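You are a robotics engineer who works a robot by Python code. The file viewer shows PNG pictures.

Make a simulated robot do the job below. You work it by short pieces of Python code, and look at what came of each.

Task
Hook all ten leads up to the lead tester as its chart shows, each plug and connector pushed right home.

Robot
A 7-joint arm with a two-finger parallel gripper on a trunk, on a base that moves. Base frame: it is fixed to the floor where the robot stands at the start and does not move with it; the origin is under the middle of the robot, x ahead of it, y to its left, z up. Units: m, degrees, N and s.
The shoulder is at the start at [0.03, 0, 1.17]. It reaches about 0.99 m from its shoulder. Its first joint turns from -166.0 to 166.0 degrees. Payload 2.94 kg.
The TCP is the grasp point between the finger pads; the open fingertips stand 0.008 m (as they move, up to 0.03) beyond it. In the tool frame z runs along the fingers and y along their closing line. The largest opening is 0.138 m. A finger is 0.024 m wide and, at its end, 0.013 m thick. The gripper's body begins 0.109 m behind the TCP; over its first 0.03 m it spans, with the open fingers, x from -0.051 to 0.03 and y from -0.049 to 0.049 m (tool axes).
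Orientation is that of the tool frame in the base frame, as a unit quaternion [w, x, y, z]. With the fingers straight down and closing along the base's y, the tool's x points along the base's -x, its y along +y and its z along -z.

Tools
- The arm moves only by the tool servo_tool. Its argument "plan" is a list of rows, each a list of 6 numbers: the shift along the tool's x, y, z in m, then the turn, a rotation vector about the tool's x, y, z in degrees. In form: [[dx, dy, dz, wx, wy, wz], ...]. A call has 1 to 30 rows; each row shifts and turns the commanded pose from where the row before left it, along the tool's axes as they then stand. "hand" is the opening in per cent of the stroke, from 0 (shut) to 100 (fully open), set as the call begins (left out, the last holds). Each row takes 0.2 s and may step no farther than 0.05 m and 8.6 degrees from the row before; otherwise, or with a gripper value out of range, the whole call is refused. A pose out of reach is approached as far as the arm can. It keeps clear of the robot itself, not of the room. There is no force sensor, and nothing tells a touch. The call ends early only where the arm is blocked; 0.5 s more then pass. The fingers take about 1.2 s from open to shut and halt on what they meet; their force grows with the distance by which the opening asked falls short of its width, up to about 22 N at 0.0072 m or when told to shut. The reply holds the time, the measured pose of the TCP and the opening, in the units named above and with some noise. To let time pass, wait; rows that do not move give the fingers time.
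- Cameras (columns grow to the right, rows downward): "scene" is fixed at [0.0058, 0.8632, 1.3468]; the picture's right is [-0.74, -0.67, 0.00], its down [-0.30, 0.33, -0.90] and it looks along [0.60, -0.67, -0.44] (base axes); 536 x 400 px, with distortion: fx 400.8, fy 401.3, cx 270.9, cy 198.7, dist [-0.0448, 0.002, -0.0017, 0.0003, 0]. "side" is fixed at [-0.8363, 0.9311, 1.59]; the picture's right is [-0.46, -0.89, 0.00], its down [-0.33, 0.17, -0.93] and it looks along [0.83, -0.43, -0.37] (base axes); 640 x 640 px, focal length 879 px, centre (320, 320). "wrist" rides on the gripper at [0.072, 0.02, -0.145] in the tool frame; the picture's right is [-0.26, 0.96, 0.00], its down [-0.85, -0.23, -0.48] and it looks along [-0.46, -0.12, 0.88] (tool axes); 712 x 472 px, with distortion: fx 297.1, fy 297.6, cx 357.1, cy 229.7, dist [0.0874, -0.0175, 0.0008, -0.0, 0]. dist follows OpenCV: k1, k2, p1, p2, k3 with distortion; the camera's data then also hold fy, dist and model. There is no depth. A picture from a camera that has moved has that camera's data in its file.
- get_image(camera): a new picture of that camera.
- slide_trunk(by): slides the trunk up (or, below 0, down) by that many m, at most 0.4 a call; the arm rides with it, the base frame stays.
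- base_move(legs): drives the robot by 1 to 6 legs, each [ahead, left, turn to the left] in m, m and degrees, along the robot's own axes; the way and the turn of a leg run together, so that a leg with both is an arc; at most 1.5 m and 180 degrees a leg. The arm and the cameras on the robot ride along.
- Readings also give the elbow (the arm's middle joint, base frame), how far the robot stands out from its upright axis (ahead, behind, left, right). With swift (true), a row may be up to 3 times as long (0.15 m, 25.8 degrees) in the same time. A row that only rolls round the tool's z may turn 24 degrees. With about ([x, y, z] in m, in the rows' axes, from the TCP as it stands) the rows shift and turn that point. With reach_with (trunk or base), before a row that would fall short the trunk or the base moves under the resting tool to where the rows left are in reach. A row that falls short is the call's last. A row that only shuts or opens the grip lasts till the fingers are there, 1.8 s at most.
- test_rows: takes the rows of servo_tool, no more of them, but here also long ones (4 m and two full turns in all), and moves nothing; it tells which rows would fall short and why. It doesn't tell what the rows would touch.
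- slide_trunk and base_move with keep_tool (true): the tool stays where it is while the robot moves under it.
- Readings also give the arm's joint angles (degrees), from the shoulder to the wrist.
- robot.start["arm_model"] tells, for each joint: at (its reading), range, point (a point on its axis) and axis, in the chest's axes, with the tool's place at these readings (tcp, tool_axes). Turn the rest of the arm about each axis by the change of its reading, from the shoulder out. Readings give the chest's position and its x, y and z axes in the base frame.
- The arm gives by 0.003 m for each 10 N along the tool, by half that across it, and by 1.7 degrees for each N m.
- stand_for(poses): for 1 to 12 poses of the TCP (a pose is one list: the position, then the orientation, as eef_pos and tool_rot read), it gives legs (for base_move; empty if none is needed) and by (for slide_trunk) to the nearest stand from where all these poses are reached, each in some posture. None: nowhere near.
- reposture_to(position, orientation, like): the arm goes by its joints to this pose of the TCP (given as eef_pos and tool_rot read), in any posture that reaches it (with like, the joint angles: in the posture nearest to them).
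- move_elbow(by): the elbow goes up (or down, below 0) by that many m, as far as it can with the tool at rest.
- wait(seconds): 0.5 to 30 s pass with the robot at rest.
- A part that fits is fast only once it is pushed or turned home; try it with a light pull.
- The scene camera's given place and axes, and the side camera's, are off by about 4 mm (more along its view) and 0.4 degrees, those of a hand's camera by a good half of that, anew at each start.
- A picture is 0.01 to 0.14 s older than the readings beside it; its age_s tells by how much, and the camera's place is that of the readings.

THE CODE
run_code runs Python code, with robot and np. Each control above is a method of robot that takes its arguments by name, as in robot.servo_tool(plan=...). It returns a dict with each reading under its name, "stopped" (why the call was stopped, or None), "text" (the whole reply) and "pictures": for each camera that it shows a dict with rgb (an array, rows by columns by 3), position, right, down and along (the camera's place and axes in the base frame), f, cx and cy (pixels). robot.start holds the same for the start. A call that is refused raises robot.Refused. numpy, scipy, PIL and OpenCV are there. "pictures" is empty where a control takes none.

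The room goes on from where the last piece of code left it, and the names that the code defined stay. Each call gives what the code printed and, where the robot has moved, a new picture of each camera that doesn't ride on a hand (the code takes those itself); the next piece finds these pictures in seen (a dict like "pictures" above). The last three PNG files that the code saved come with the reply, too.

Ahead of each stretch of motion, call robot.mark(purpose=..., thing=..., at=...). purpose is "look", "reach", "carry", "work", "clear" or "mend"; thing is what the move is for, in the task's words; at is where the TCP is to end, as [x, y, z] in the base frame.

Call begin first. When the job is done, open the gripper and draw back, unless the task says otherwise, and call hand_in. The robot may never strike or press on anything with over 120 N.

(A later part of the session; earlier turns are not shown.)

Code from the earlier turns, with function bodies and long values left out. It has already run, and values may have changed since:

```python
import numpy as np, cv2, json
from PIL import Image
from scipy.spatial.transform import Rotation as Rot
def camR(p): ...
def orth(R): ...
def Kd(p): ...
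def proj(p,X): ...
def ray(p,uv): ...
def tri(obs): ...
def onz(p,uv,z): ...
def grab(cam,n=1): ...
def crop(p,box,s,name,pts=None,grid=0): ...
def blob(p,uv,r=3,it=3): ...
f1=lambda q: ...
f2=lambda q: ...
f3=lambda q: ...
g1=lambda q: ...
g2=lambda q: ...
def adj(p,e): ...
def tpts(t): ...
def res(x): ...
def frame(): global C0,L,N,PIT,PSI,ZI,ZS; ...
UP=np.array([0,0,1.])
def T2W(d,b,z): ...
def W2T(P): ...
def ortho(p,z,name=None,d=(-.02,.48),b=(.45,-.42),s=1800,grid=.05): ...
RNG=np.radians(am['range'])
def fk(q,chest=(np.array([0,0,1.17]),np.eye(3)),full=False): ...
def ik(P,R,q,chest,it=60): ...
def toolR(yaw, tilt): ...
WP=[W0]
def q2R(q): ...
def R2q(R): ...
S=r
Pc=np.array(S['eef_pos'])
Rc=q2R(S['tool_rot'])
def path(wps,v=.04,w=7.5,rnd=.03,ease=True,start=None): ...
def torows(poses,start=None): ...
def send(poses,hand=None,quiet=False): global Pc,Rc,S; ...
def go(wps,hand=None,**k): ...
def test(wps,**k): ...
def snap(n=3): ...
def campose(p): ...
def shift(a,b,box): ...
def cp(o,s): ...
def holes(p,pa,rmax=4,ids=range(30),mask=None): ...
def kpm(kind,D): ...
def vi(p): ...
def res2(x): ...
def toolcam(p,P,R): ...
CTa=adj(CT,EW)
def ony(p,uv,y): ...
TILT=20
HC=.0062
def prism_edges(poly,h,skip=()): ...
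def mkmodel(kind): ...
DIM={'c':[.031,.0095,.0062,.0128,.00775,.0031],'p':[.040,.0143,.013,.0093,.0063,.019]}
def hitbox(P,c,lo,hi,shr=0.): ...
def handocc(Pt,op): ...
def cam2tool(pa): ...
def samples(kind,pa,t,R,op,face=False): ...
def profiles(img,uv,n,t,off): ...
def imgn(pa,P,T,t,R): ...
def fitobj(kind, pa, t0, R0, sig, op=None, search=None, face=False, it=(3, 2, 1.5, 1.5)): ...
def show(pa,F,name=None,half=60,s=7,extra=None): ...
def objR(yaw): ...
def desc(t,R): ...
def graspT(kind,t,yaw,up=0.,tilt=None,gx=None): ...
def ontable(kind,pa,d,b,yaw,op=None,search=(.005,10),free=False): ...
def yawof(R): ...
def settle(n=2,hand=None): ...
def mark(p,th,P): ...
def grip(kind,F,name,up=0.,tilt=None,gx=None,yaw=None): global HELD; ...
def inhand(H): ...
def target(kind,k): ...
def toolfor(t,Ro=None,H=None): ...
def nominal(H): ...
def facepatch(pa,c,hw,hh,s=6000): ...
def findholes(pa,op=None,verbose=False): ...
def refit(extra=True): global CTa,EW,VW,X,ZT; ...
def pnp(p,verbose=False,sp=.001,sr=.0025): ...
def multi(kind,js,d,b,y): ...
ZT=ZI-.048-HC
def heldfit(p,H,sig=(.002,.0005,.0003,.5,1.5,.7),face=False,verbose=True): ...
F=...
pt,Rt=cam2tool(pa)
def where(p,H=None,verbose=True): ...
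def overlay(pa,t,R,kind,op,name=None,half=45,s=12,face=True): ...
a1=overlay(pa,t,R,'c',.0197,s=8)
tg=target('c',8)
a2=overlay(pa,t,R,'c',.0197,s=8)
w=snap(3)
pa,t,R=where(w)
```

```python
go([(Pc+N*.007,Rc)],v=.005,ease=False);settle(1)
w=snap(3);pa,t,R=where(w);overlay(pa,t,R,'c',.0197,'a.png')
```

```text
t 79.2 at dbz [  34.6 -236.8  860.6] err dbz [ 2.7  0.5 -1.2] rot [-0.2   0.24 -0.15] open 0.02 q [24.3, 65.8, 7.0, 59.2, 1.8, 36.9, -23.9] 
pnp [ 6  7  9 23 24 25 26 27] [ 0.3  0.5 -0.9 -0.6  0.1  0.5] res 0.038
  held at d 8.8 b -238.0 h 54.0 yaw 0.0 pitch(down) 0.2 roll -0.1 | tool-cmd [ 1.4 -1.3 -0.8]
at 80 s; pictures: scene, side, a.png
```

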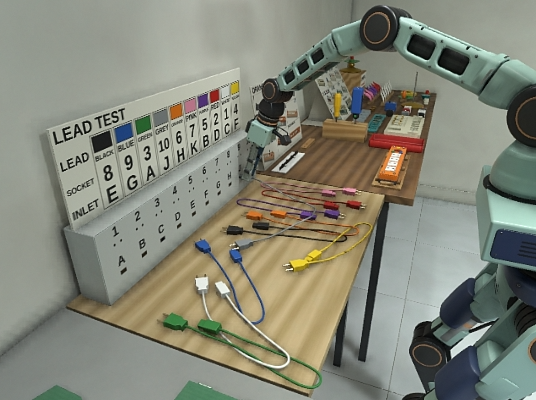

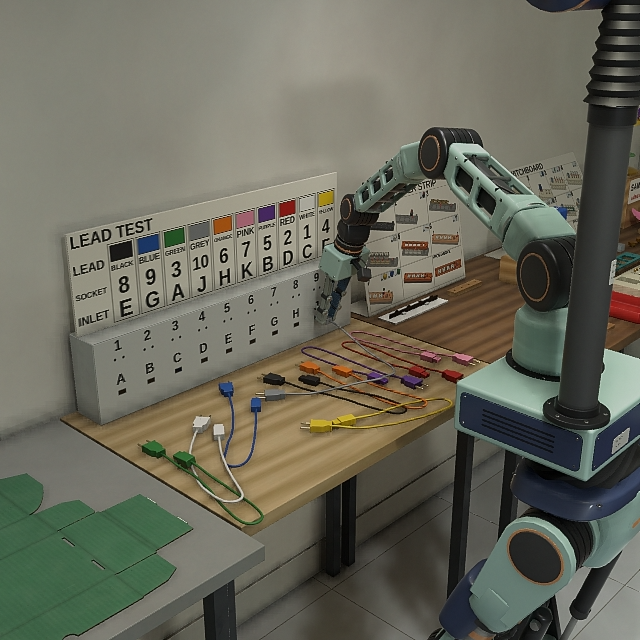

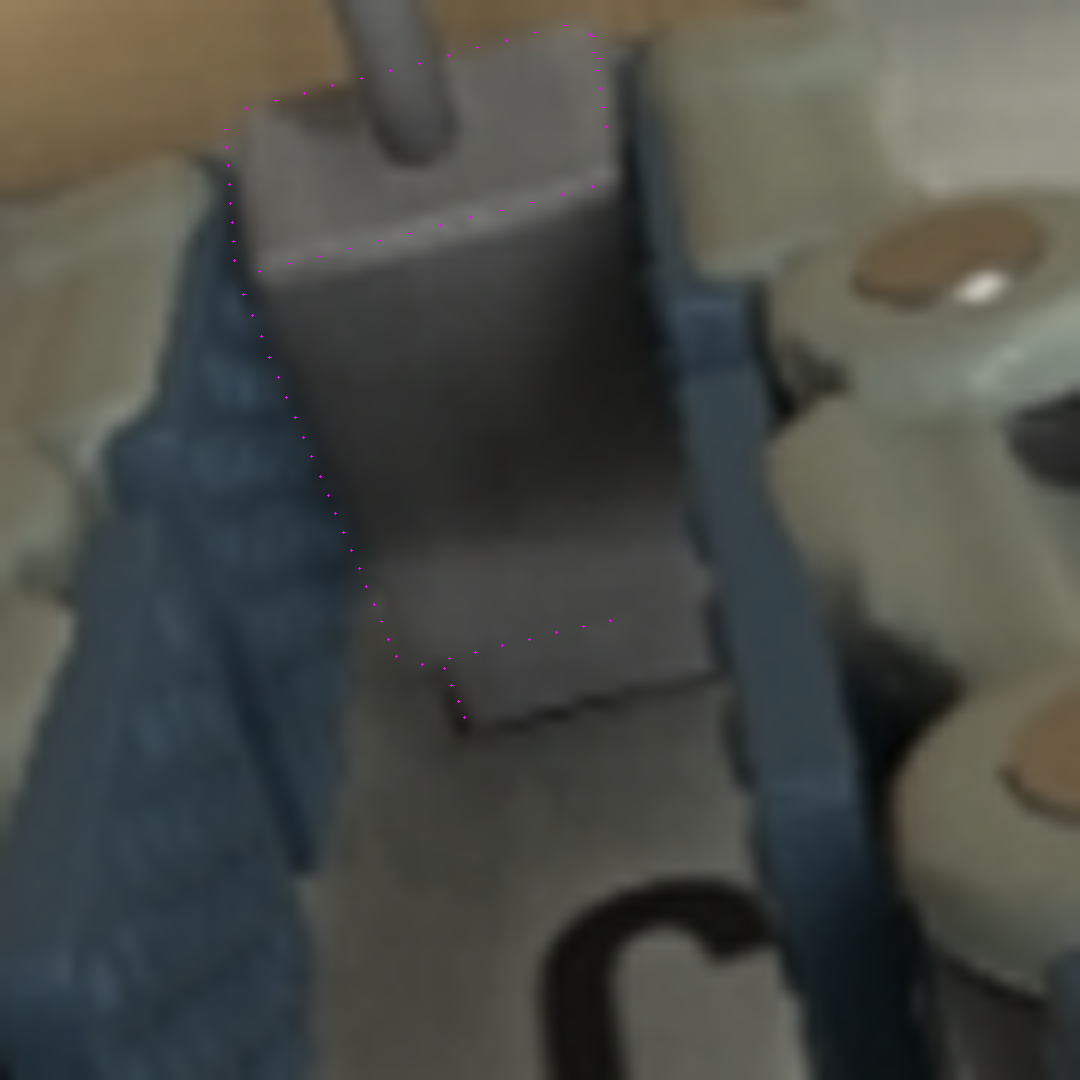

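```python
go([(Pc+N*.0105,Rc)],v=.005,ease=False);settle(1)
w=snap(3);pa,t,R=where(w);a1=overlay(pa,t,R,'c',.0197,s=8)
go([(Pc+N*.0015,Rc)],v=.005,ease=False);settle(1)
w=snap(3);pa,t,R=where(w);a2=overlay(pa,t,R,'c',.0197,s=8)
Image.fromarray(np.hstack([a1,a2])).save('a.png')
```

```text
t 80.5 at dbz [  24.1 -236.8  860.6] err dbz [ 4.9 -1.3 -0. ] rot [-0.01  0.5  -0.11] open 0.02 q [23.8, 67.6, 6.7, 55.3, 1.7, 39.2, -23.5] 
pnp [ 6  7  9 23 24 25 26 27 29] [-1.3  0.2  0.1 -1.1  0.5  0.7] res 0.057
  held at d 0.9 b -238.1 h 54.1 yaw 0.0 pitch(down) 0.5 roll 0.0 | tool-cmd [ 3.9 -1.4 -0.6]
t 81.3 at dbz [  22.6 -236.8  860.6] err dbz [ 5.3  0.1 -1.8] rot [-0.11  0.37 -0.13] open 0.02 q [23.7, 67.8, 6.7, 55.0, 1.7, 39.3, -23.4] 
pnp [ 6  7  9 23 24 25 26 27 29] [-0.2 -0.3 -0.3 -1.   0.6  1.4] res 0.058
  held at d -0.1 b -238.1 h 54.1 yaw 0.0 pitch(down) 0.6 roll 0.0 | tool-cmd [ 4.4 -1.4 -0.6]
at 82 s; pictures: scene, side, a.png
```

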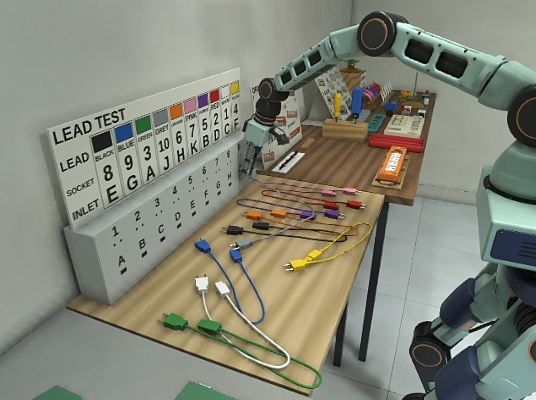

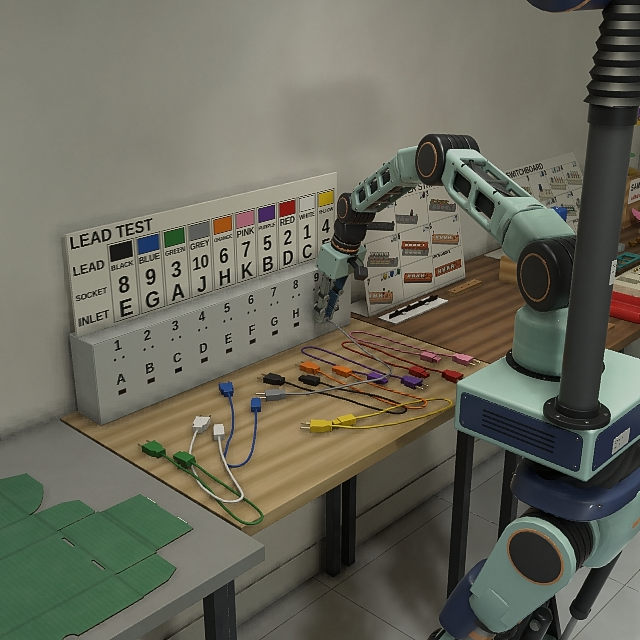

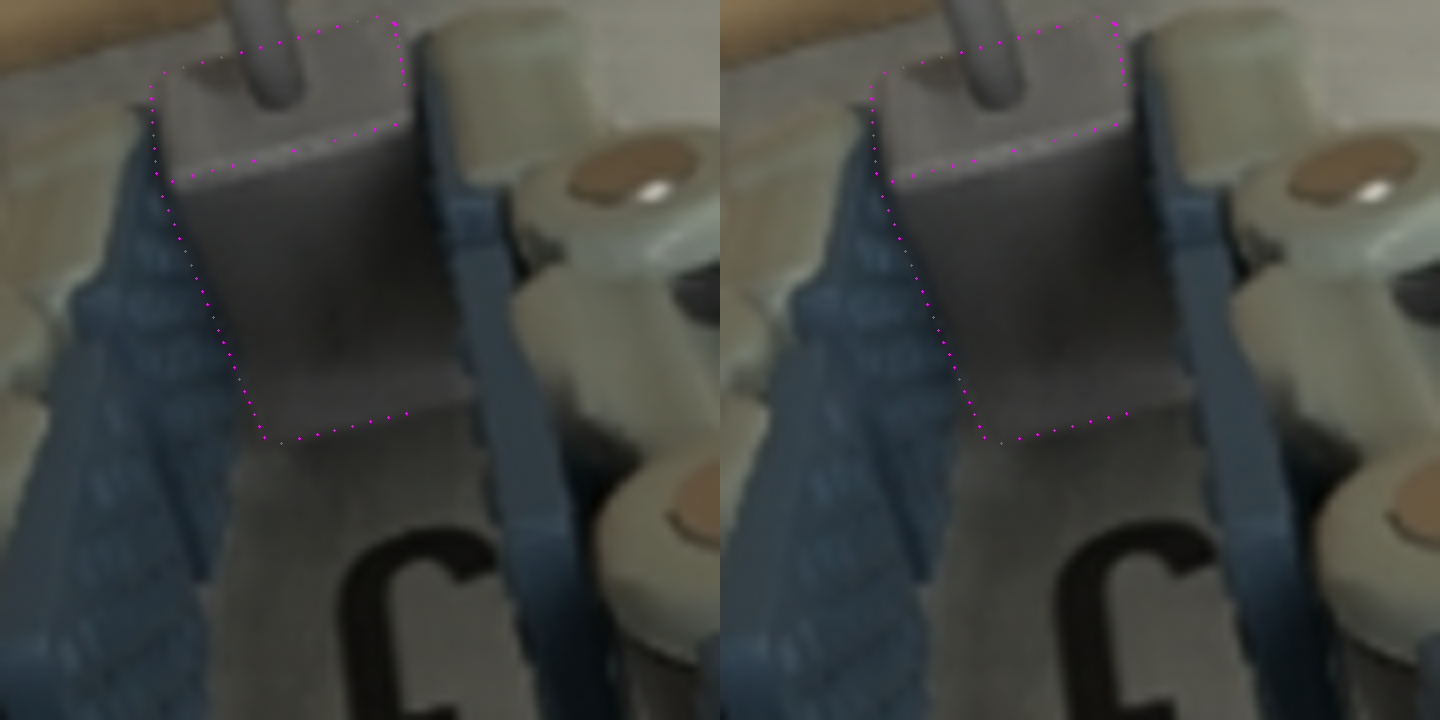

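```python
go([(Pc+N*.0015,Rc)],v=.005,ease=False);settle(1)
w=snap(3);pa,t,R=where(w);a1=overlay(pa,t,R,'c',.0197,s=8)
print('shift in hand px',shift(WP[-2],w,(338,186,372,215)))
lag=(W2T(cam2tool(pa)[0])-W2T(Pc))[0]
go([(Pc-N*(lag+.002),Rc)],v=.005,ease=False);settle(1)
w=snap(3);pa,t,R=where(w);a2=overlay(pa,t,R,'c',.0197,s=8)
print('shift in hand px',shift(WP[-2],w,(338,186,372,215)))
Image.fromarray(np.hstack([a1,a2])).save('a.png')
```

```text
t 82.0 at dbz [  21.1 -236.8  860.6] err dbz [ 6.5 -0.1 -1.7] rot [-0.09  0.72  0.12] open 0.02 q [23.7, 68.1, 6.7, 54.3, 1.7, 40.0, -23.5] 
pnp [ 6  7  9 23 24 25 26 27 29] [-1.4  0.2  0.1 -0.3  0.7  1. ] res 0.057
  held at d -0.1 b -238.1 h 54.1 yaw 0.1 pitch(down) 0.7 roll 0.1 | tool-cmd [ 5.8 -1.6 -0.5]
shift in hand px [ 0.0795 -0.0508]
t 83.1 at dbz [  28.8 -236.8  860.6] err dbz [-1.   0.1 -2. ] rot [-0.18  0.01 -0.05] open 0.02 q [23.9, 67.1, 6.9, 56.4, 1.8, 38.1, -23.6] 
pnp [ 6  7  9 23 24 25 26 27 29] [ 0.4 -0.6 -0.4 -0.5 -0.7 -0.7] res 0.062
  held at d -0.1 b -238.1 h 54.0 yaw 0.0 pitch(down) 0.1 roll -0.1 | tool-cmd [-1.7 -1.4 -0.9]
shift in hand px [-0.1619  0.1169]
at 83 s; pictures: scene, side, a.png
```

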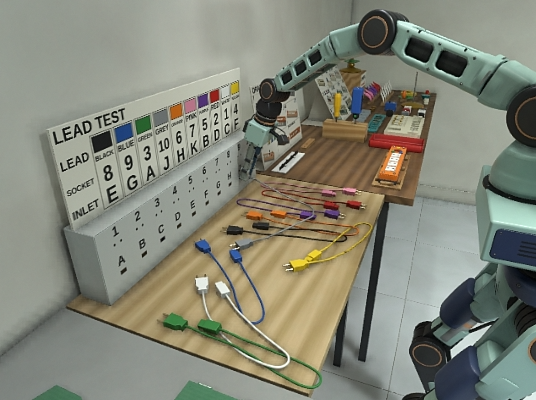

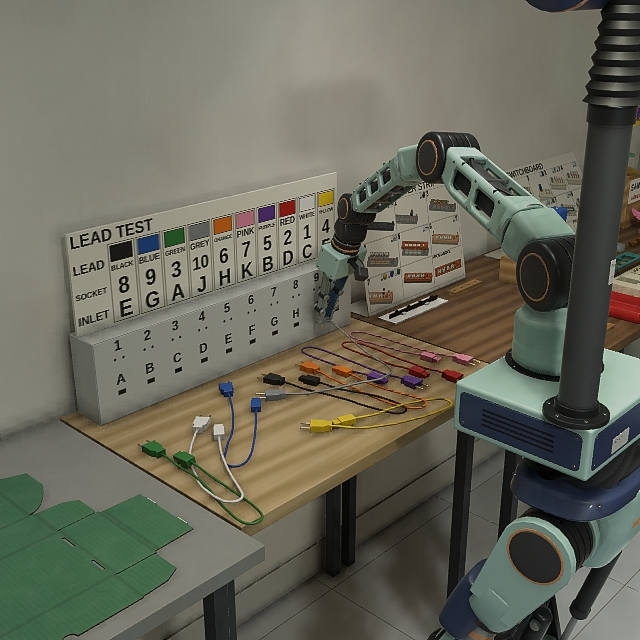

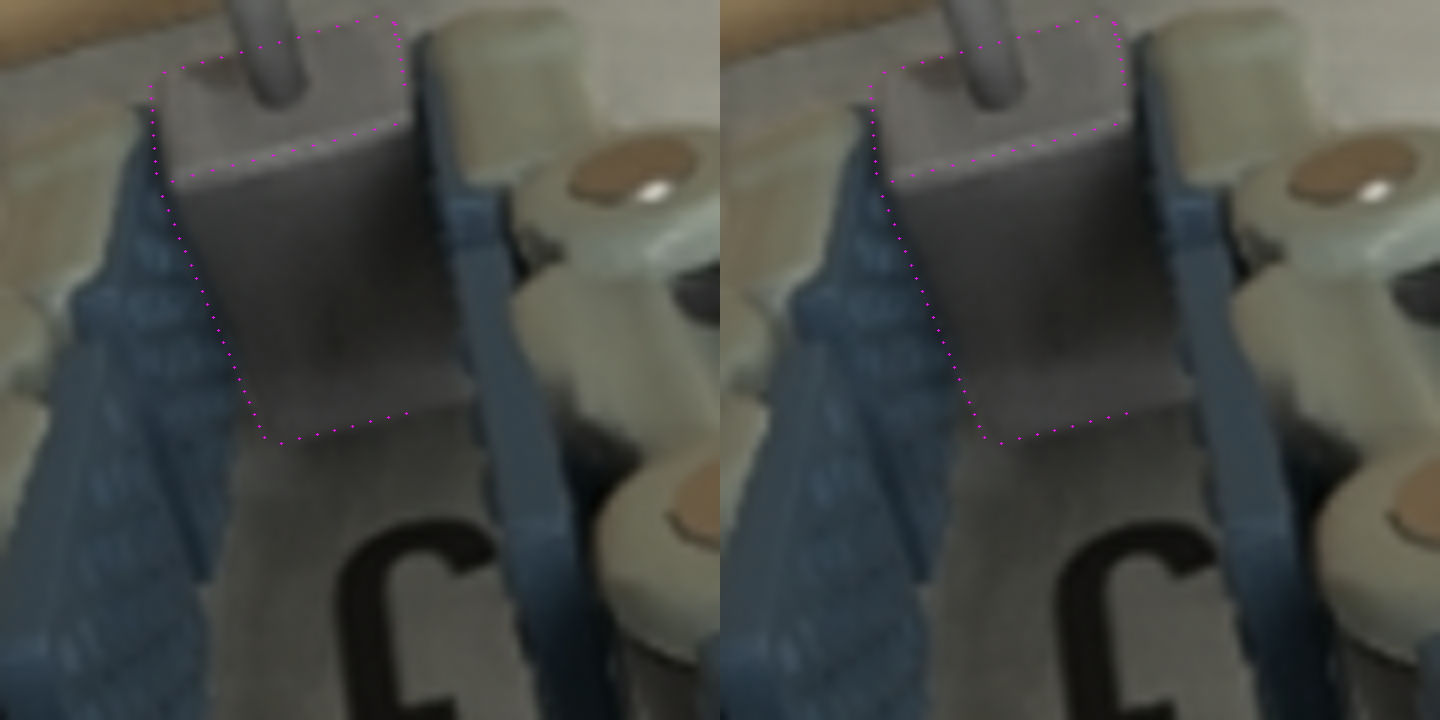

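```python
Fp=ontable('c',pnp(WP[1])[0],.285,-.321,-176,.138,(.008,10));print(desc(Fp['t'],Fp['R']),Fp['rms'],Fp['n'])
def turnpath(P0,P1,y0,y1,n=8,t0=TILT,t1=TILT): return [(P0+(P1-P0)*f,toolR(y0+(y1-y0)*f,t0+(t1-t0)*f)) for f in np.linspace(0,1,n+1)[1:]]
yp=yawof(Fp['R'])%360
for y in(yp,yp-360):
    G,RG=graspT('c',Fp['t'],y)
    P0=Pc-N*.02+UP*.06
    test([(P0,Rc)]+turnpath(P0,G+UP*.06,0,y)+[(G,RG)])
ch=(np.array(S['chest position']),orth(np.array(S['chest axes']).T))
q0=np.radians(S['joint angles']);print(fk(q0,ch)[0],Pc)
G,RG=graspT('c',Fp['t'],yp)
rs=np.random.RandomState(0);sol=[]
for i in range(150):
    q,e=ik(G,RG,rs.uniform(RNG[:,0],RNG[:,1])*[.5,.8,.8,1,1,1,1],ch,100)
    if e<2e-4 and q[1]>0 and abs(q[2])<2: sol.append(np.r_[np.degrees(q),W2T(fk(q,ch,True)[2][3])*100])
sol=np.array(sol);print(sol[np.argsort(sol[:,2])].round(0)[::2])
```

```text
d 283.1 b -319.3 h 6.2 yaw -174.0 pitch(down) -0.1 roll 0.0 0.14 150
would fall short: row 9, 10 (row 9: joint 7 at its end (1 is at the shoulder); short by 0.018 m and 16.0 degrees; another posture of the arm reaches the last pose; with reach_with the robot looks for a place from which the rows are in reach)
every row is in reach
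[0.8398 0.0399 0.8591] [0.8385 0.0398 0.8606]
[[   1.  113. -114.   59.  -76. -107.  -63.   40.   -4.  104.]
 [  -1.   98.  -86.   59. -103.  -91.  -63.   38.   -3.  112.]
 [   3.   85.  -60.   59.   51.   79.  123.   37.   -5.  119.]
 [   5.   81.  -52.   59.   42.   75.  126.   38.   -6.  120.]
 [   7.   79.  -48.   59. -142.  -74.  -52.   38.   -7.  121.]
 [   7.   79.  -47.   59.   36.   73.  129.   38.   -7.  122.]
 [  10.   76.  -39.   59. -151.  -71.  -48.   39.   -9.  123.]
 [  10.   76.  -39.   59. -151.  -71.  -48.   39.   -9.  123.]
 [  11.   75.  -36.   59. -155.  -70.  -46.   39.   -9.  123.]
 [  13.   74.  -33.   59. -158.  -70.  -45.   39.  -10.  124.]
 [  13.   74.  -32.   59.   21.   70.  136.   39.  -10.  124.]
 [  15.   73.  -27.   59. -164.  -69.  -42.   40.  -11.  125.]
 [  15.   73.  -27.   59. -164.  -69.  -42.   40.  -11.  125.]
 [  15.   73.  -27.   59. -164.  -69.  -42.   40.  -11.  125.]
 [  15.   73.  -27.   59. -164.  -69.  -42.   40.  -11.  125.]
 [  17.   72.  -23.   59.   11.   68.  140.   40.  -12.  125.]
 [  21.   71.  -14.   59.    2.   68.  145.   41.  -14.  126.]
 [  30.   70.    4.   59.  164.  -69.  -26.   43.  -18.  126.]
 [  30.   70.    4.   59.  164.  -69.  -26.   43.  -18.  126.]
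 [  30.   70.    4.   59.  164.  -69.  -26.   43.  -18.  126.]
 [  30.   70.    4.   59.  164.  -69.  -26.   43.  -18.  126.]
 [  30.   70.    4.   59.  -16.   69.  154.   43.  -18.  126.]
 [  32.   70.    9.   59.  159.  -70.  -23.   43.  -19.  126.]
 [  34.   71.   13.   59.  -24.   70.  158.   44.  -19.  126.]
 [  35.   71.   16.   59.  153.  -71.  -21.   44.  -20.  126.]
 [  36.   71.   17.   59.  -29.   71.  160.   44.  -20.  125.]
 [  37.   71.   18.   59.  150.  -72.  -19.   45.  -21.  125.]
 [  41.   73.   28.   59.  -39.   74.  165.   46.  -22.  125.]
 [  42.   74.   31.   59.  -42.   75.  166.   46.  -23.  124.]
 [  43.   74.   33.   59.  136.  -76.  -13.   46.  -23.  124.]
 [  46.   76.   40.   59.  129.  -79.  -11.   47.  -25.  123.]
 [  49.   79.   47.   59.  123.  -81.   -9.   48.  -26.  122.]
 [  54.   87.   65.   59.  105.  -90.   -5.   50.  -28.  118.]
 [  55.   88.   68.   59.  102.  -92.   -4.   50.  -28.  117.]
 [  56.   91.   73.   59.   97.  -95.   -4.   50.  -28.  115.]
 [  57.   97.   84.   59.   85. -101.   -4.   51.  -29.  112.]
 [  56.  108.  105.   59.   65. -112.   -7.   51.  -27.  107.]]
at 83 s; pictures: scene, side
```

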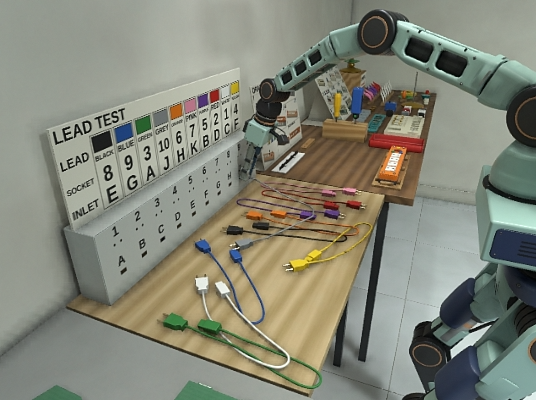

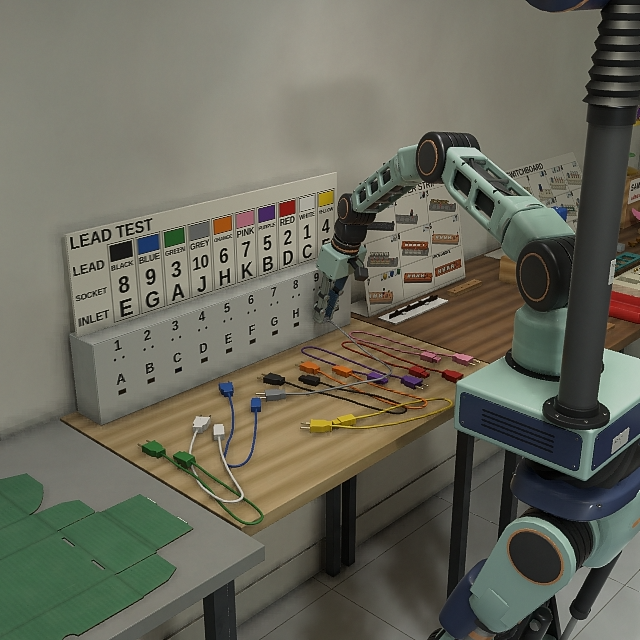

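```python
def release(hand,name):
    mark('clear',name,Pc-N*.03+UP*.06)
    send([(Pc,Rc)],hand=hand,quiet=True)
    return [(Pc-N*.008+UP*.025,Rc),(Pc-N*.035+UP*.065,Rc)]
def hover(kind,t,yaw,name,pre=(),y0=0,h=.04,over=.085,hand=None,tilt=None,free=False,search=(.006,12)):
    tilt=TILT if tilt is None else tilt
    G,RG=graspT(kind,t,yaw,tilt=tilt);P0=pre[-1][0] if len(pre) else Pc
    top=G+UP*over
    wps=list(pre)+turnpath(P0,top,y0,yaw,max(1,int(abs(yaw-y0)/25)),TILT,tilt)+[(G+UP*h,RG)]
    poses=path(wps)
    tr=robot.test_rows(plan=torows(wps))['text']
    if 'every row' not in tr: print(tr);raise RuntimeError('reach')
    mark('reach',name,G)
    send(poses,hand);settle(1)
    w=snap(2);pa,n=pnp(w);q=W2T(t)
    F=ontable(kind,pa,q[0],q[1],yaw,S['opening'],search,free);print(name,desc(F['t'],F['R']),F['rms'],F['n'])
    view(pa,F)
    return pa,F
def view(pa,F):
    q=W2T(F['t']);a=ortho(pa,ZT+.006,None,d=(q[0]-.07,q[0]+.07),b=(q[1]+.07,q[1]-.07),s=5000,grid=.02)
    b=show(pa,F,None,half=50,s=7);a=cv2.resize(a,(700,700));Image.fromarray(np.hstack([a,b])).save('a.png')
pre=release(20,'grey connector')
pa,F=hover('c',Fp['t'],-174,'pink connector',pre)
```

```text
t 90.2 at dbz [ 256.9 -316.6  852.4] err dbz [-0.3  0.2  0.1] rot [-0.04  0.29 -0.17] open 0.0271 q [7.2, 74.5, -46.4, 59.7, 33.6, 76.1, 128.7] 
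pink connector d 284.4 b -318.8 h 6.2 yaw -175.4 pitch(down) -0.0 roll -0.1 0.19 134
at 90 s; pictures: scene, side, a.png
```

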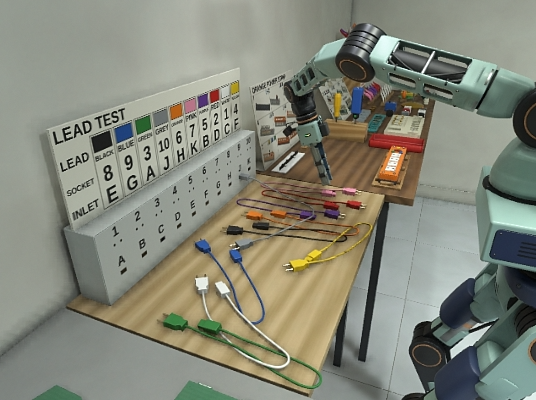

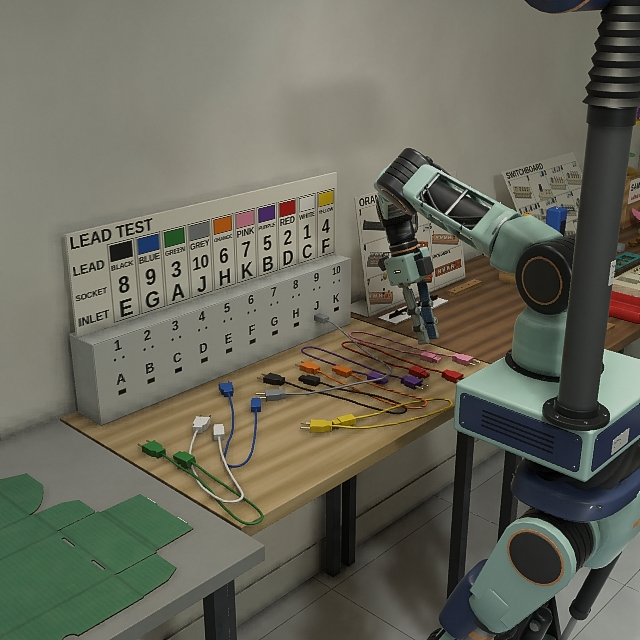

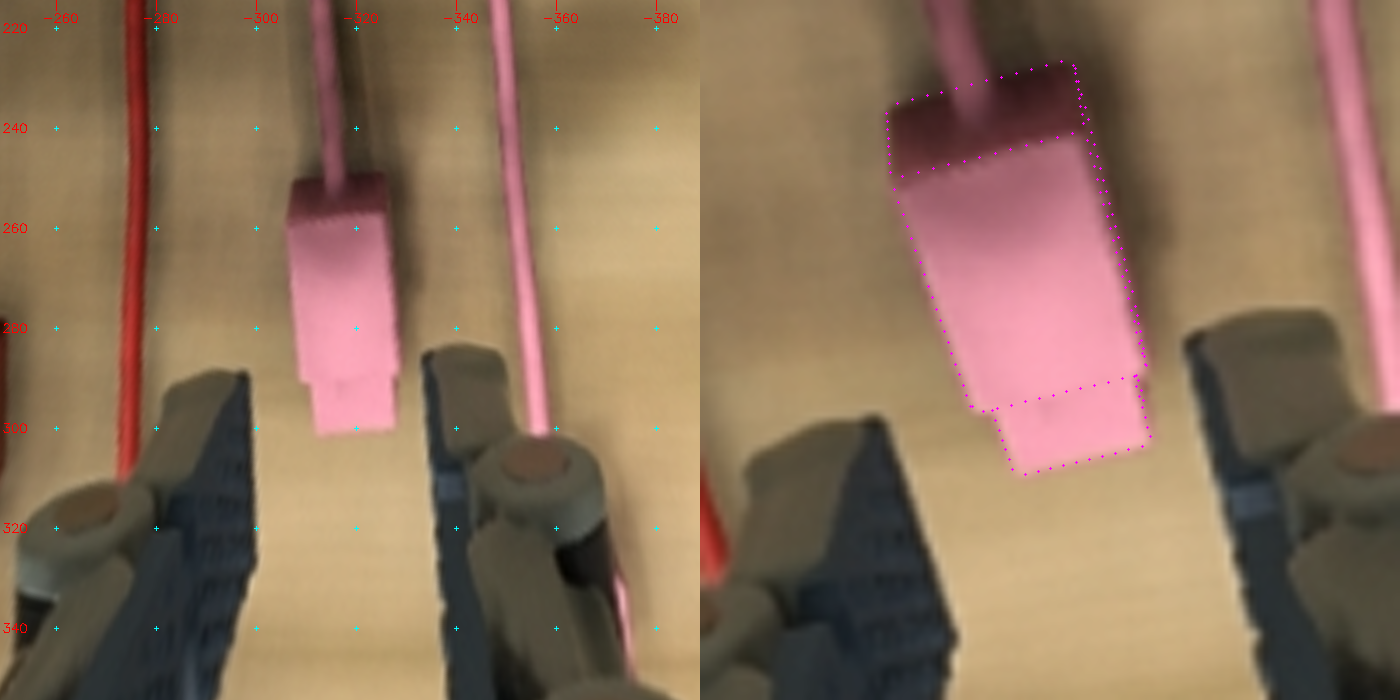

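```python
def grip(kind,F,name,up=0.,tilt=None,gx=None,yaw=None,free=False):
    global HELD
    yaw=yawof(F['R']) if yaw is None else yaw
    G,RG=graspT(kind,F['t'],yaw,up,tilt,gx)
    mark('reach',name,G)
    send(path([(G+UP*.015,RG),(G,RG)],v=.02,rnd=.005),quiet=True);e1=S['eef_pos'][2]
    send([(Pc,Rc)],hand=0)
    w=snap(2);pa,n=pnp(w,True);pt,Rt=cam2tool(pa)
    zs=np.array([pt[2],(e1+S['eef_pos'][2])/2,Pc[2]]);z=pt[2] if n>=3 else zs@[.4,.3,.3]
    pa=dict(pa,position=pa['position']+UP*(z-pt[2]));pt,Rt=cam2tool(pa)
    sig=[.003,.002,.0002,.3,.3,3] if not free else [.003,.002,.002,2,5,3]
    Ro=F['R'] if free else objR(yaw);t0=F['t'].copy()
    if not free:t0[2]=ZT+HC
    F2=fitobj(kind,pa,t0,Ro,sig,S['opening'],(.003,4))
    F3=fitobj(kind,pa,F2['t'],F2['R'],[.003,.002,.003,.3,1.5,3],S['opening'])
    HELD=dict(kind=kind,name=name,t=Rt.T@(F2['t']-pt),R=Rt.T@F2['R'],op=S['opening'],tilt=TILT if tilt is None else tilt,pic=w)
    print('z cam/eef/cmd',((zs-Pc[2])*1000).round(1),'free-height fit',F3['x']);print('gripped',desc(F2['t'],F2['R']),F2['rms'],F2['n'],inhand(HELD))
    if not free: HELD['R']=nominal(HELD)['R']
    show(pa,F2,'b.png',half=45,s=8)
    return pa,F2
TIPL={'c':.0132,'p':.019}
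def carry(k,via,v=.035,w=7.5,gap=.016):
    global TG
    TG=target(HELD['kind'],k);Pp,Rp=toolfor(TG-N*(TIPL[HELD['kind']]+gap))
    wps=list(via)+[(Pp-N*.04+UP*.012,Rp),(Pp-N*.018,Rp),(Pp,Rp)]
    tr=robot.test_rows(plan=torows(wps))['text']
    if 'every row' not in tr: print(tr);raise RuntimeError('reach')
    mark('carry',HELD['name'],toolfor(TG)[0])
    go(wps,v=v,w=w,rnd=.02);settle(1)
    return look()
def look(name='c.png'):
    p=snap(3);pa,t,R=where(p);a=overlay(pa,t,R,HELD['kind'],HELD['op'],s=8)
    q=(t-TG);print('  off target: out %.1f left %.1f up %.1f'%(-q@N*1000,q@L*1000,q[2]*1000))
    if name: Image.fromarray(np.hstack([a,cv2.resize(p['rgb'],(1086,720),interpolation=cv2.INTER_CUBIC)])).save(name)
    return pa,t,R
pa,F2=grip('c',F,'pink connector')
y0=yawof(F['R'])
via=[(Pc+UP*.05,Rc)]+turnpath(Pc+UP*.05,T2W(.24,-.32,.95),y0,-120,2)+turnpath(T2W(.24,-.32,.95),T2W(.13,-.31,.92),-120,-10,4)
pa,t,R=carry(9,via)
```

```text
t 92.5 at dbz [ 258.1 -316.7  812.4] err dbz [ 0.2 -0.9 -1.2] rot [ 0.01  0.12 -0.12] open 0.0205 q [8.3, 78.5, -44.9, 57.8, 34.9, 73.6, 130.8] 
z cam/eef/cmd [-0.7 -1.   0. ] free-height fit [-1.47  0.27  1.23  0.01  0.69 -0.25]
gripped d 285.2 b -319.8 h 6.2 yaw -175.7 pitch(down) 0.2 roll 0.0 0.17 73 in hand: fwd 17.27 left 0.22 up 1.55 yaw -0.2 pitch(down) 0.4 roll 0.1
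t 98.5 at dbz [  56.3 -306.2  859.9] err dbz [ 2.1  3.2 -2.4] rot [-0.16 -0.12 -0.01] open 0.0205 q [31.6, 67.4, 9.6, 56.5, 1.3, 38.7, -30.2] 
pnp [ 7 24 25 26 28 29] [ 0.2  0.5  0.8 -0.9  0.4  0.1] res 0.031
  held at d 29.7 b -304.3 h 51.8 yaw -0.1 pitch(down) -0.1 roll -0.1 | tool-cmd [ 0.5  1.7 -2.4]
  off target: out 29.7 left 1.7 up -2.4
at 99 s; pictures: scene, side, b.png, c.png
```

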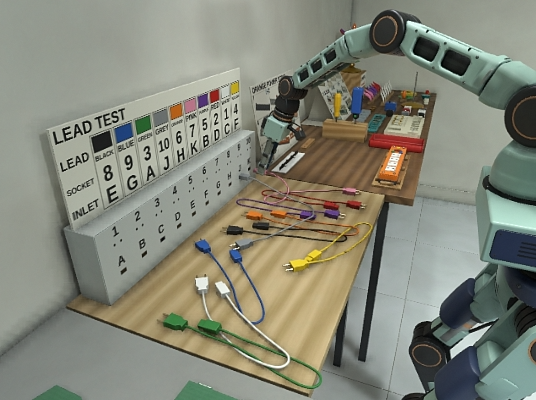

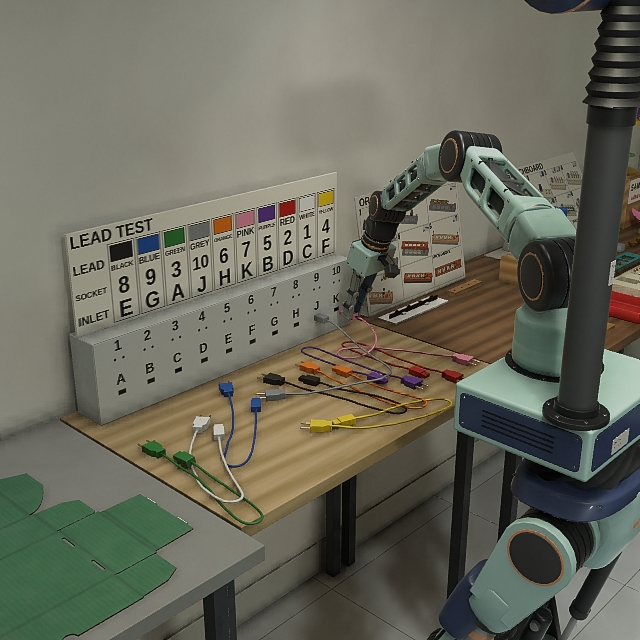

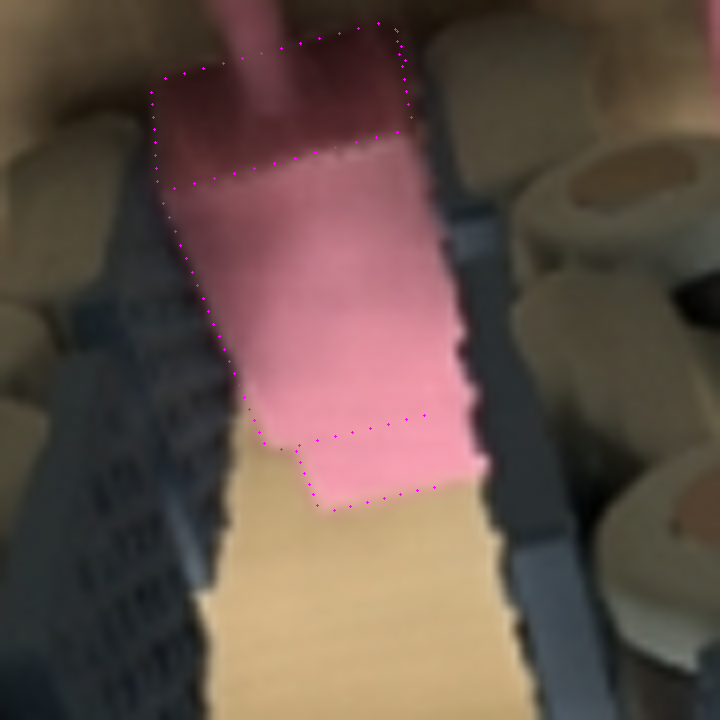

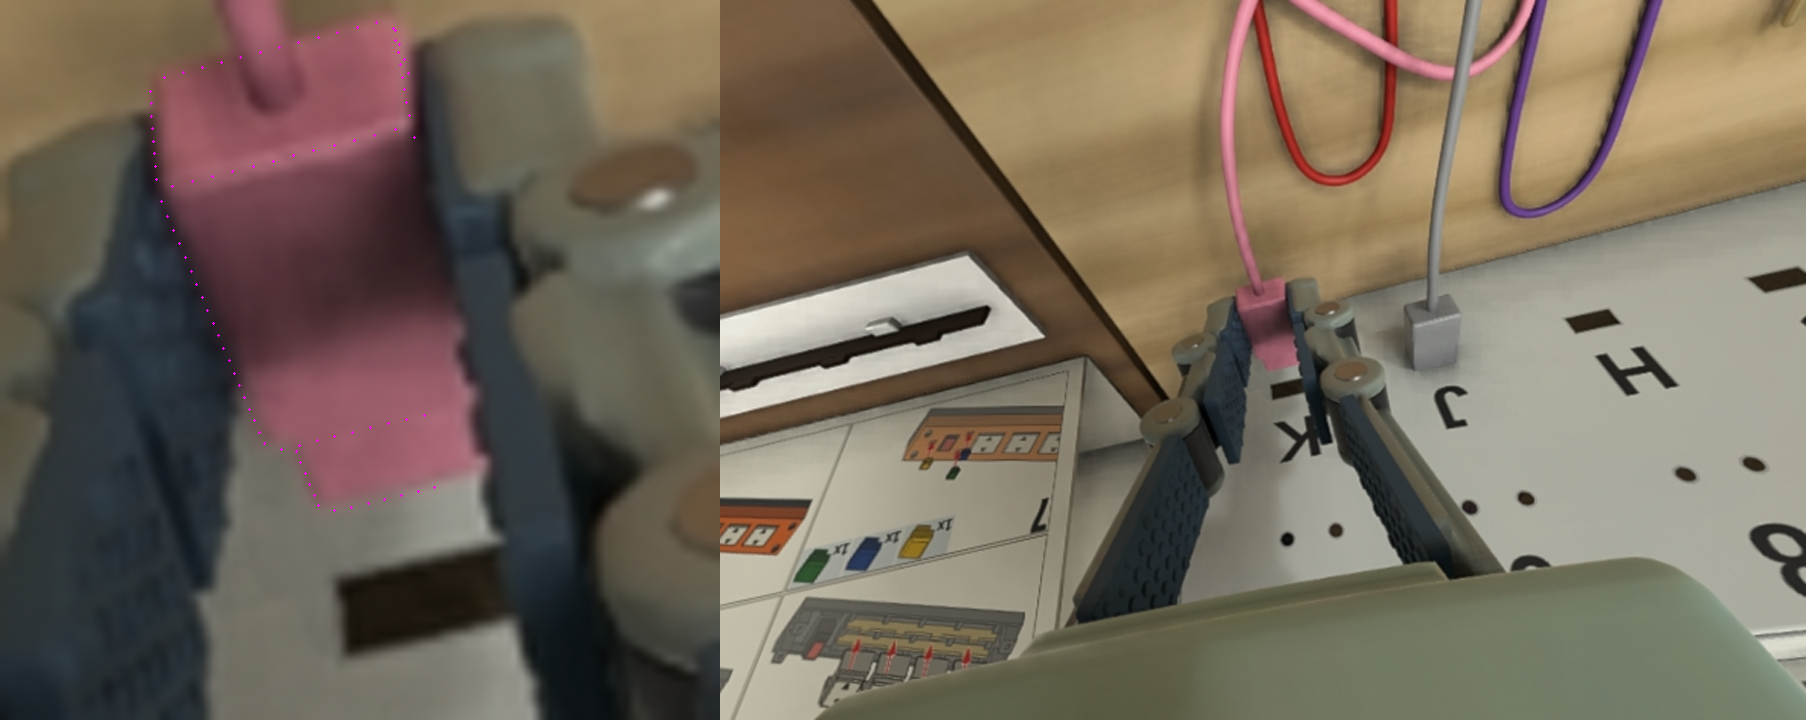

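```python
def align(t,gaps=(.004,.0012),tol=.0004):
    mark('work',HELD['name'],Pc+TG-t)
    for g in gaps:
        send(path([(Pc+(TG-N*(TIPL[HELD['kind']]+g))-t,Rc)],v=.01),quiet=True);settle(1)
        pa,t,R=look();q=t-TG
        if abs(q@L)<tol and abs(q[2])<tol:break
    return pa,t,R
pa,t,R=align(t)
```

```text
pnp [ 7 25 26 27 28 29] [ 0.5  1.   0.7 -0.2 -0.8  0.3] res 0.026
  held at d 18.3 b -307.2 h 55.5 yaw -0.1 pitch(down) -0.1 roll -0.1 | tool-cmd [ 1.7  0.6 -1.1]
  off target: out 18.3 left -1.2 up 1.3
pnp [ 7 25 26 27 28 29] [ 0.6 -1.   0.6  0.1 -0.6 -1.7] res 0.024
  held at d 14.4 b -306.5 h 54.5 yaw -0.1 pitch(down) -0.1 roll -0.1 | tool-cmd [ 1.7  0.1 -0.8]
  off target: out 14.4 left -0.5 up 0.3
at 101 s; pictures: scene, side, c.png
```

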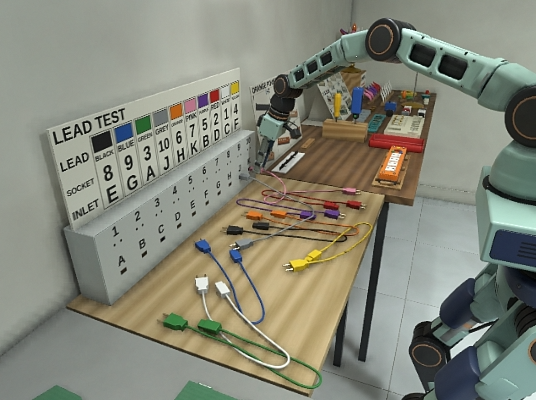

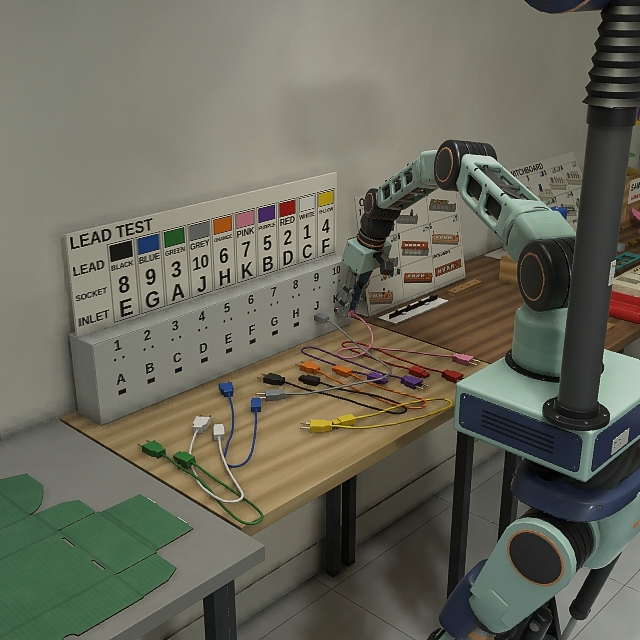

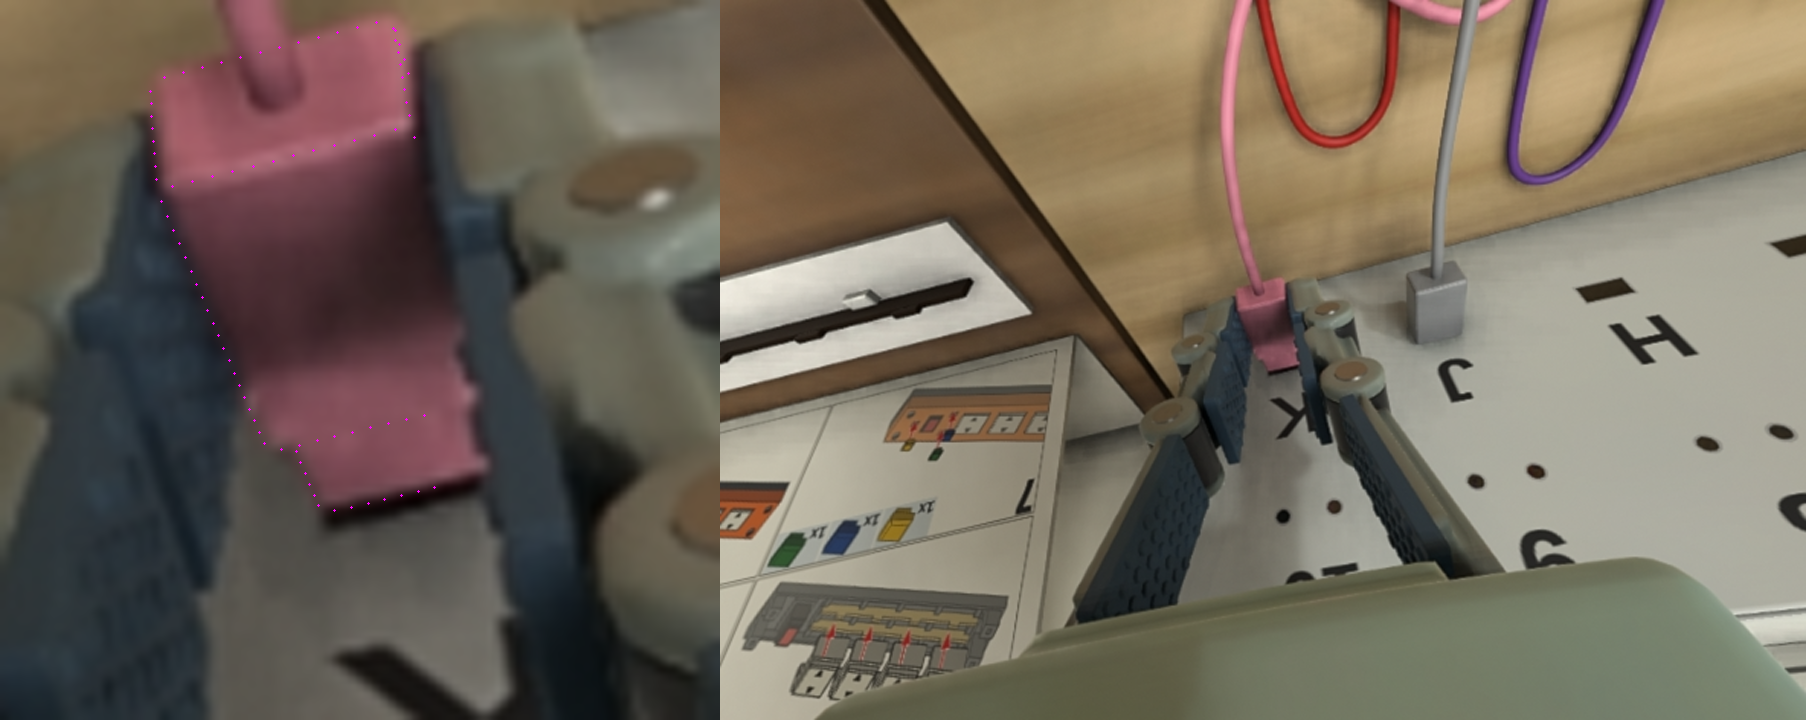

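```python
def slip(p):
    ref=HELD.get('ref')
    c=proj(CTa,HELD['t']+HELD['R']@[-.028 if HELD['kind']=='c' else -.037,0,.002])[0].round().astype(int)
    return shift(ref,p,(c[0]-11,c[1]-11,c[0]+11,c[1]+11)).round(2)
def push(t,over=.006):
    tl=TIPL[HELD['kind']];HELD['ref']=WP[-1]
    corr=TG-t;corr-=N*(corr@N);d0=-(t-TG)@N
    P1=Pc+corr+N*max(d0-tl-.0006,0.0003)
    send([(P1,Rc),(P1+N*.0028,Rc),(P1+N*.0056,Rc),(P1+N*.0056,Rc)],quiet=True)
    pa,t,R=look();d=-(t-TG)@N;sl=slip(WP[-1]);print('  slip px',sl)
    if d>tl-.002 or np.abs(sl).max()>1.2: print('NOT ENTERED');return False,t
    free=d0-(Pc-P1+N*max(d0-tl-.0006,0.0003))@N   # where the part would be without resistance
    send(path([(Pc+N*(free+over),Rc)],v=.005,ease=False),quiet=True);settle(1)
    pa,t,R=look();d1=-(t-TG)@N;sl=slip(WP[-1]);print('  slip px',sl,'lag',round((d1+over)*1000,1))
    if d1>.0008 or np.abs(sl).max()>1.2: print('NOT HOME?');return False,t
    return pull(d1,over)
def pull(d1,over):
    P=Pc-N*(over+d1+.0018)
    send([((Pc+P)/2,Rc),(P,Rc),(P,Rc)],quiet=True)
    pa,t,R=look();d2=-(t-TG)@N;print('  pull: moved',round((d2-d1)*1000,2),'slip',slip(WP[-1]))
    ok=d2-d1<.0004;print('HOLDS' if ok else 'MOVED');return ok,t
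ok,t=push(t)
```

```text
pnp [ 7 25 26 27 28 29] [-0.6 -0.4  0.4  0.5  0.4 -1.3] res 0.024
  held at d 8.8 b -306.3 h 54.1 yaw -0.1 pitch(down) 0.2 roll 0.0 | tool-cmd [ 2.1 -0.2 -0.8]
  off target: out 8.8 left -0.3 up -0.1
  slip px [-0.13 -0.02]
pnp [ 7 25 26 27 28 29] [-0.5 -0.4 -0.3  0.8  0.7 -0.6] res 0.03
  held at d -0.8 b -306.5 h 54.1 yaw -0.0 pitch(down) 0.6 roll 0.1 | tool-cmd [ 6.6 -0.5 -0.6]
  off target: out -0.8 left -0.5 up -0.1
  slip px [-0.16 -0.15] lag 5.2
pnp [ 7 25 26 27 28 29] [-1.  -0.4 -0.8 -0.5 -0.8  0.1] res 0.022
  held at d -0.9 b -306.5 h 54.1 yaw -0.0 pitch(down) -0.0 roll -0.0 | tool-cmd [-0.2 -0.5 -0.9]
  off target: out -0.9 left -0.5 up -0.1
  pull: moved -0.08 slip [-0.08 -0.22]
HOLDS
at 104 s; pictures: scene, side, c.png
```

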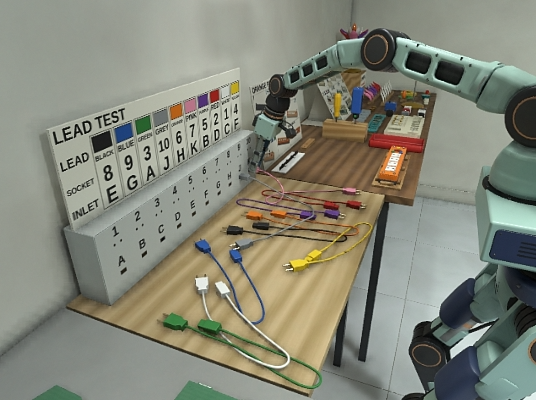

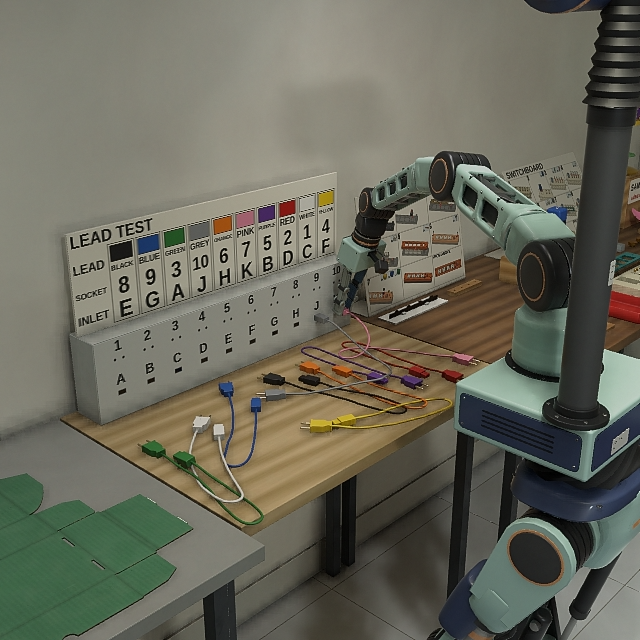

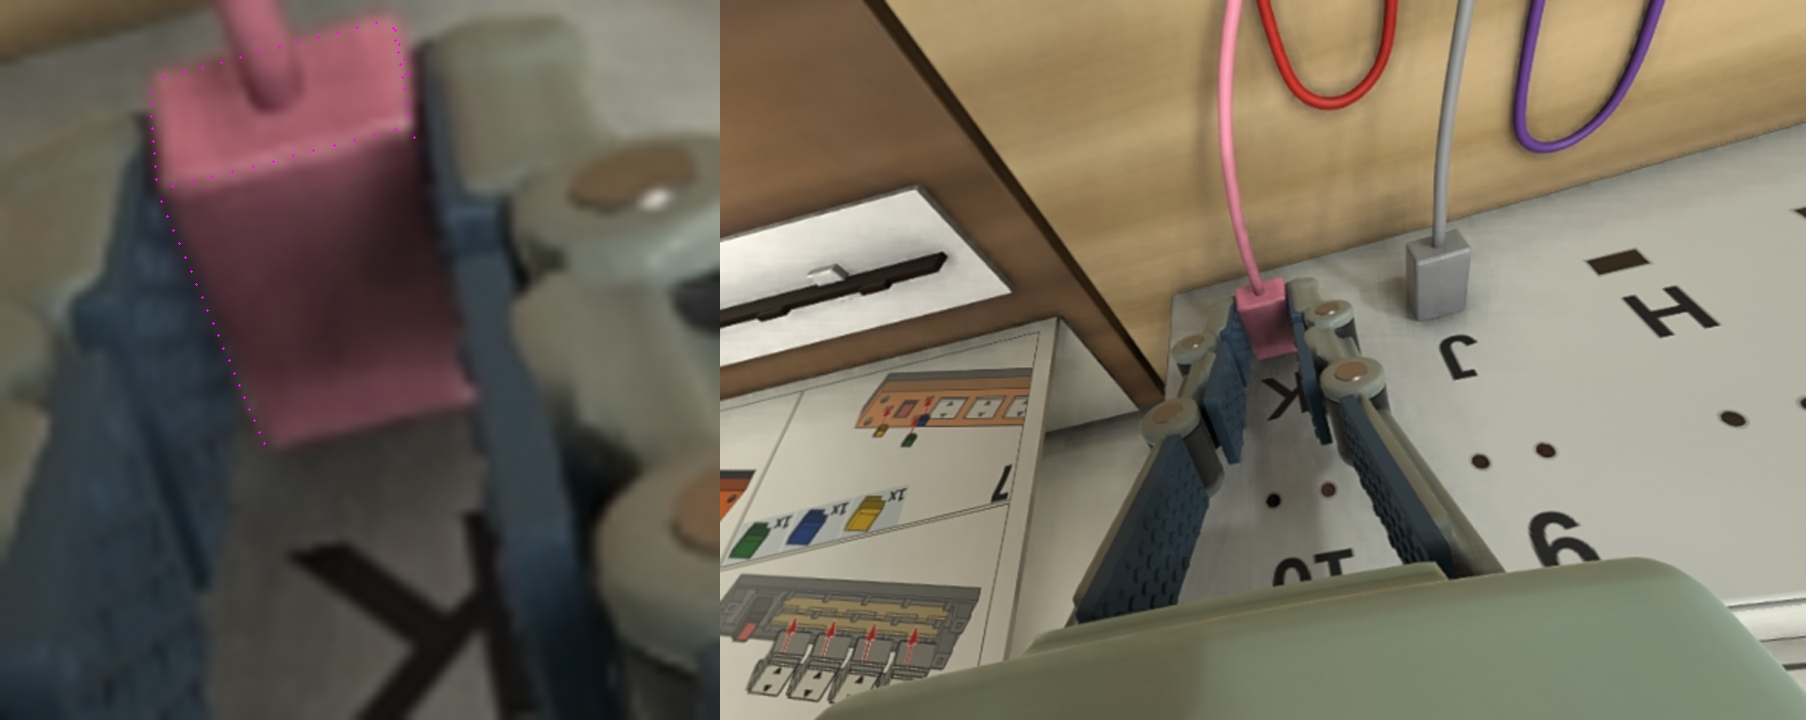

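```python
pre=release(26,'pink connector')
pa,F=hover('p',T2W(.142,.062,ZT+HC),47,'grey plug',pre,search=(.009,16))
```

```text
t 107.9 at dbz [159.3  43.5 852.4] err dbz [ 2.9 -1.4 -2.6] rot [0.13 0.31 0.1 ] open 0.0359 q [20.4, 51.5, 23.9, 98.8, -6.4, 20.5, -48.2] 
grey plug d 142.3 b 63.3 h 6.2 yaw 52.3 pitch(down) 0.1 roll -0.1 0.11 100
at 108 s; pictures: scene, side, a.png
```

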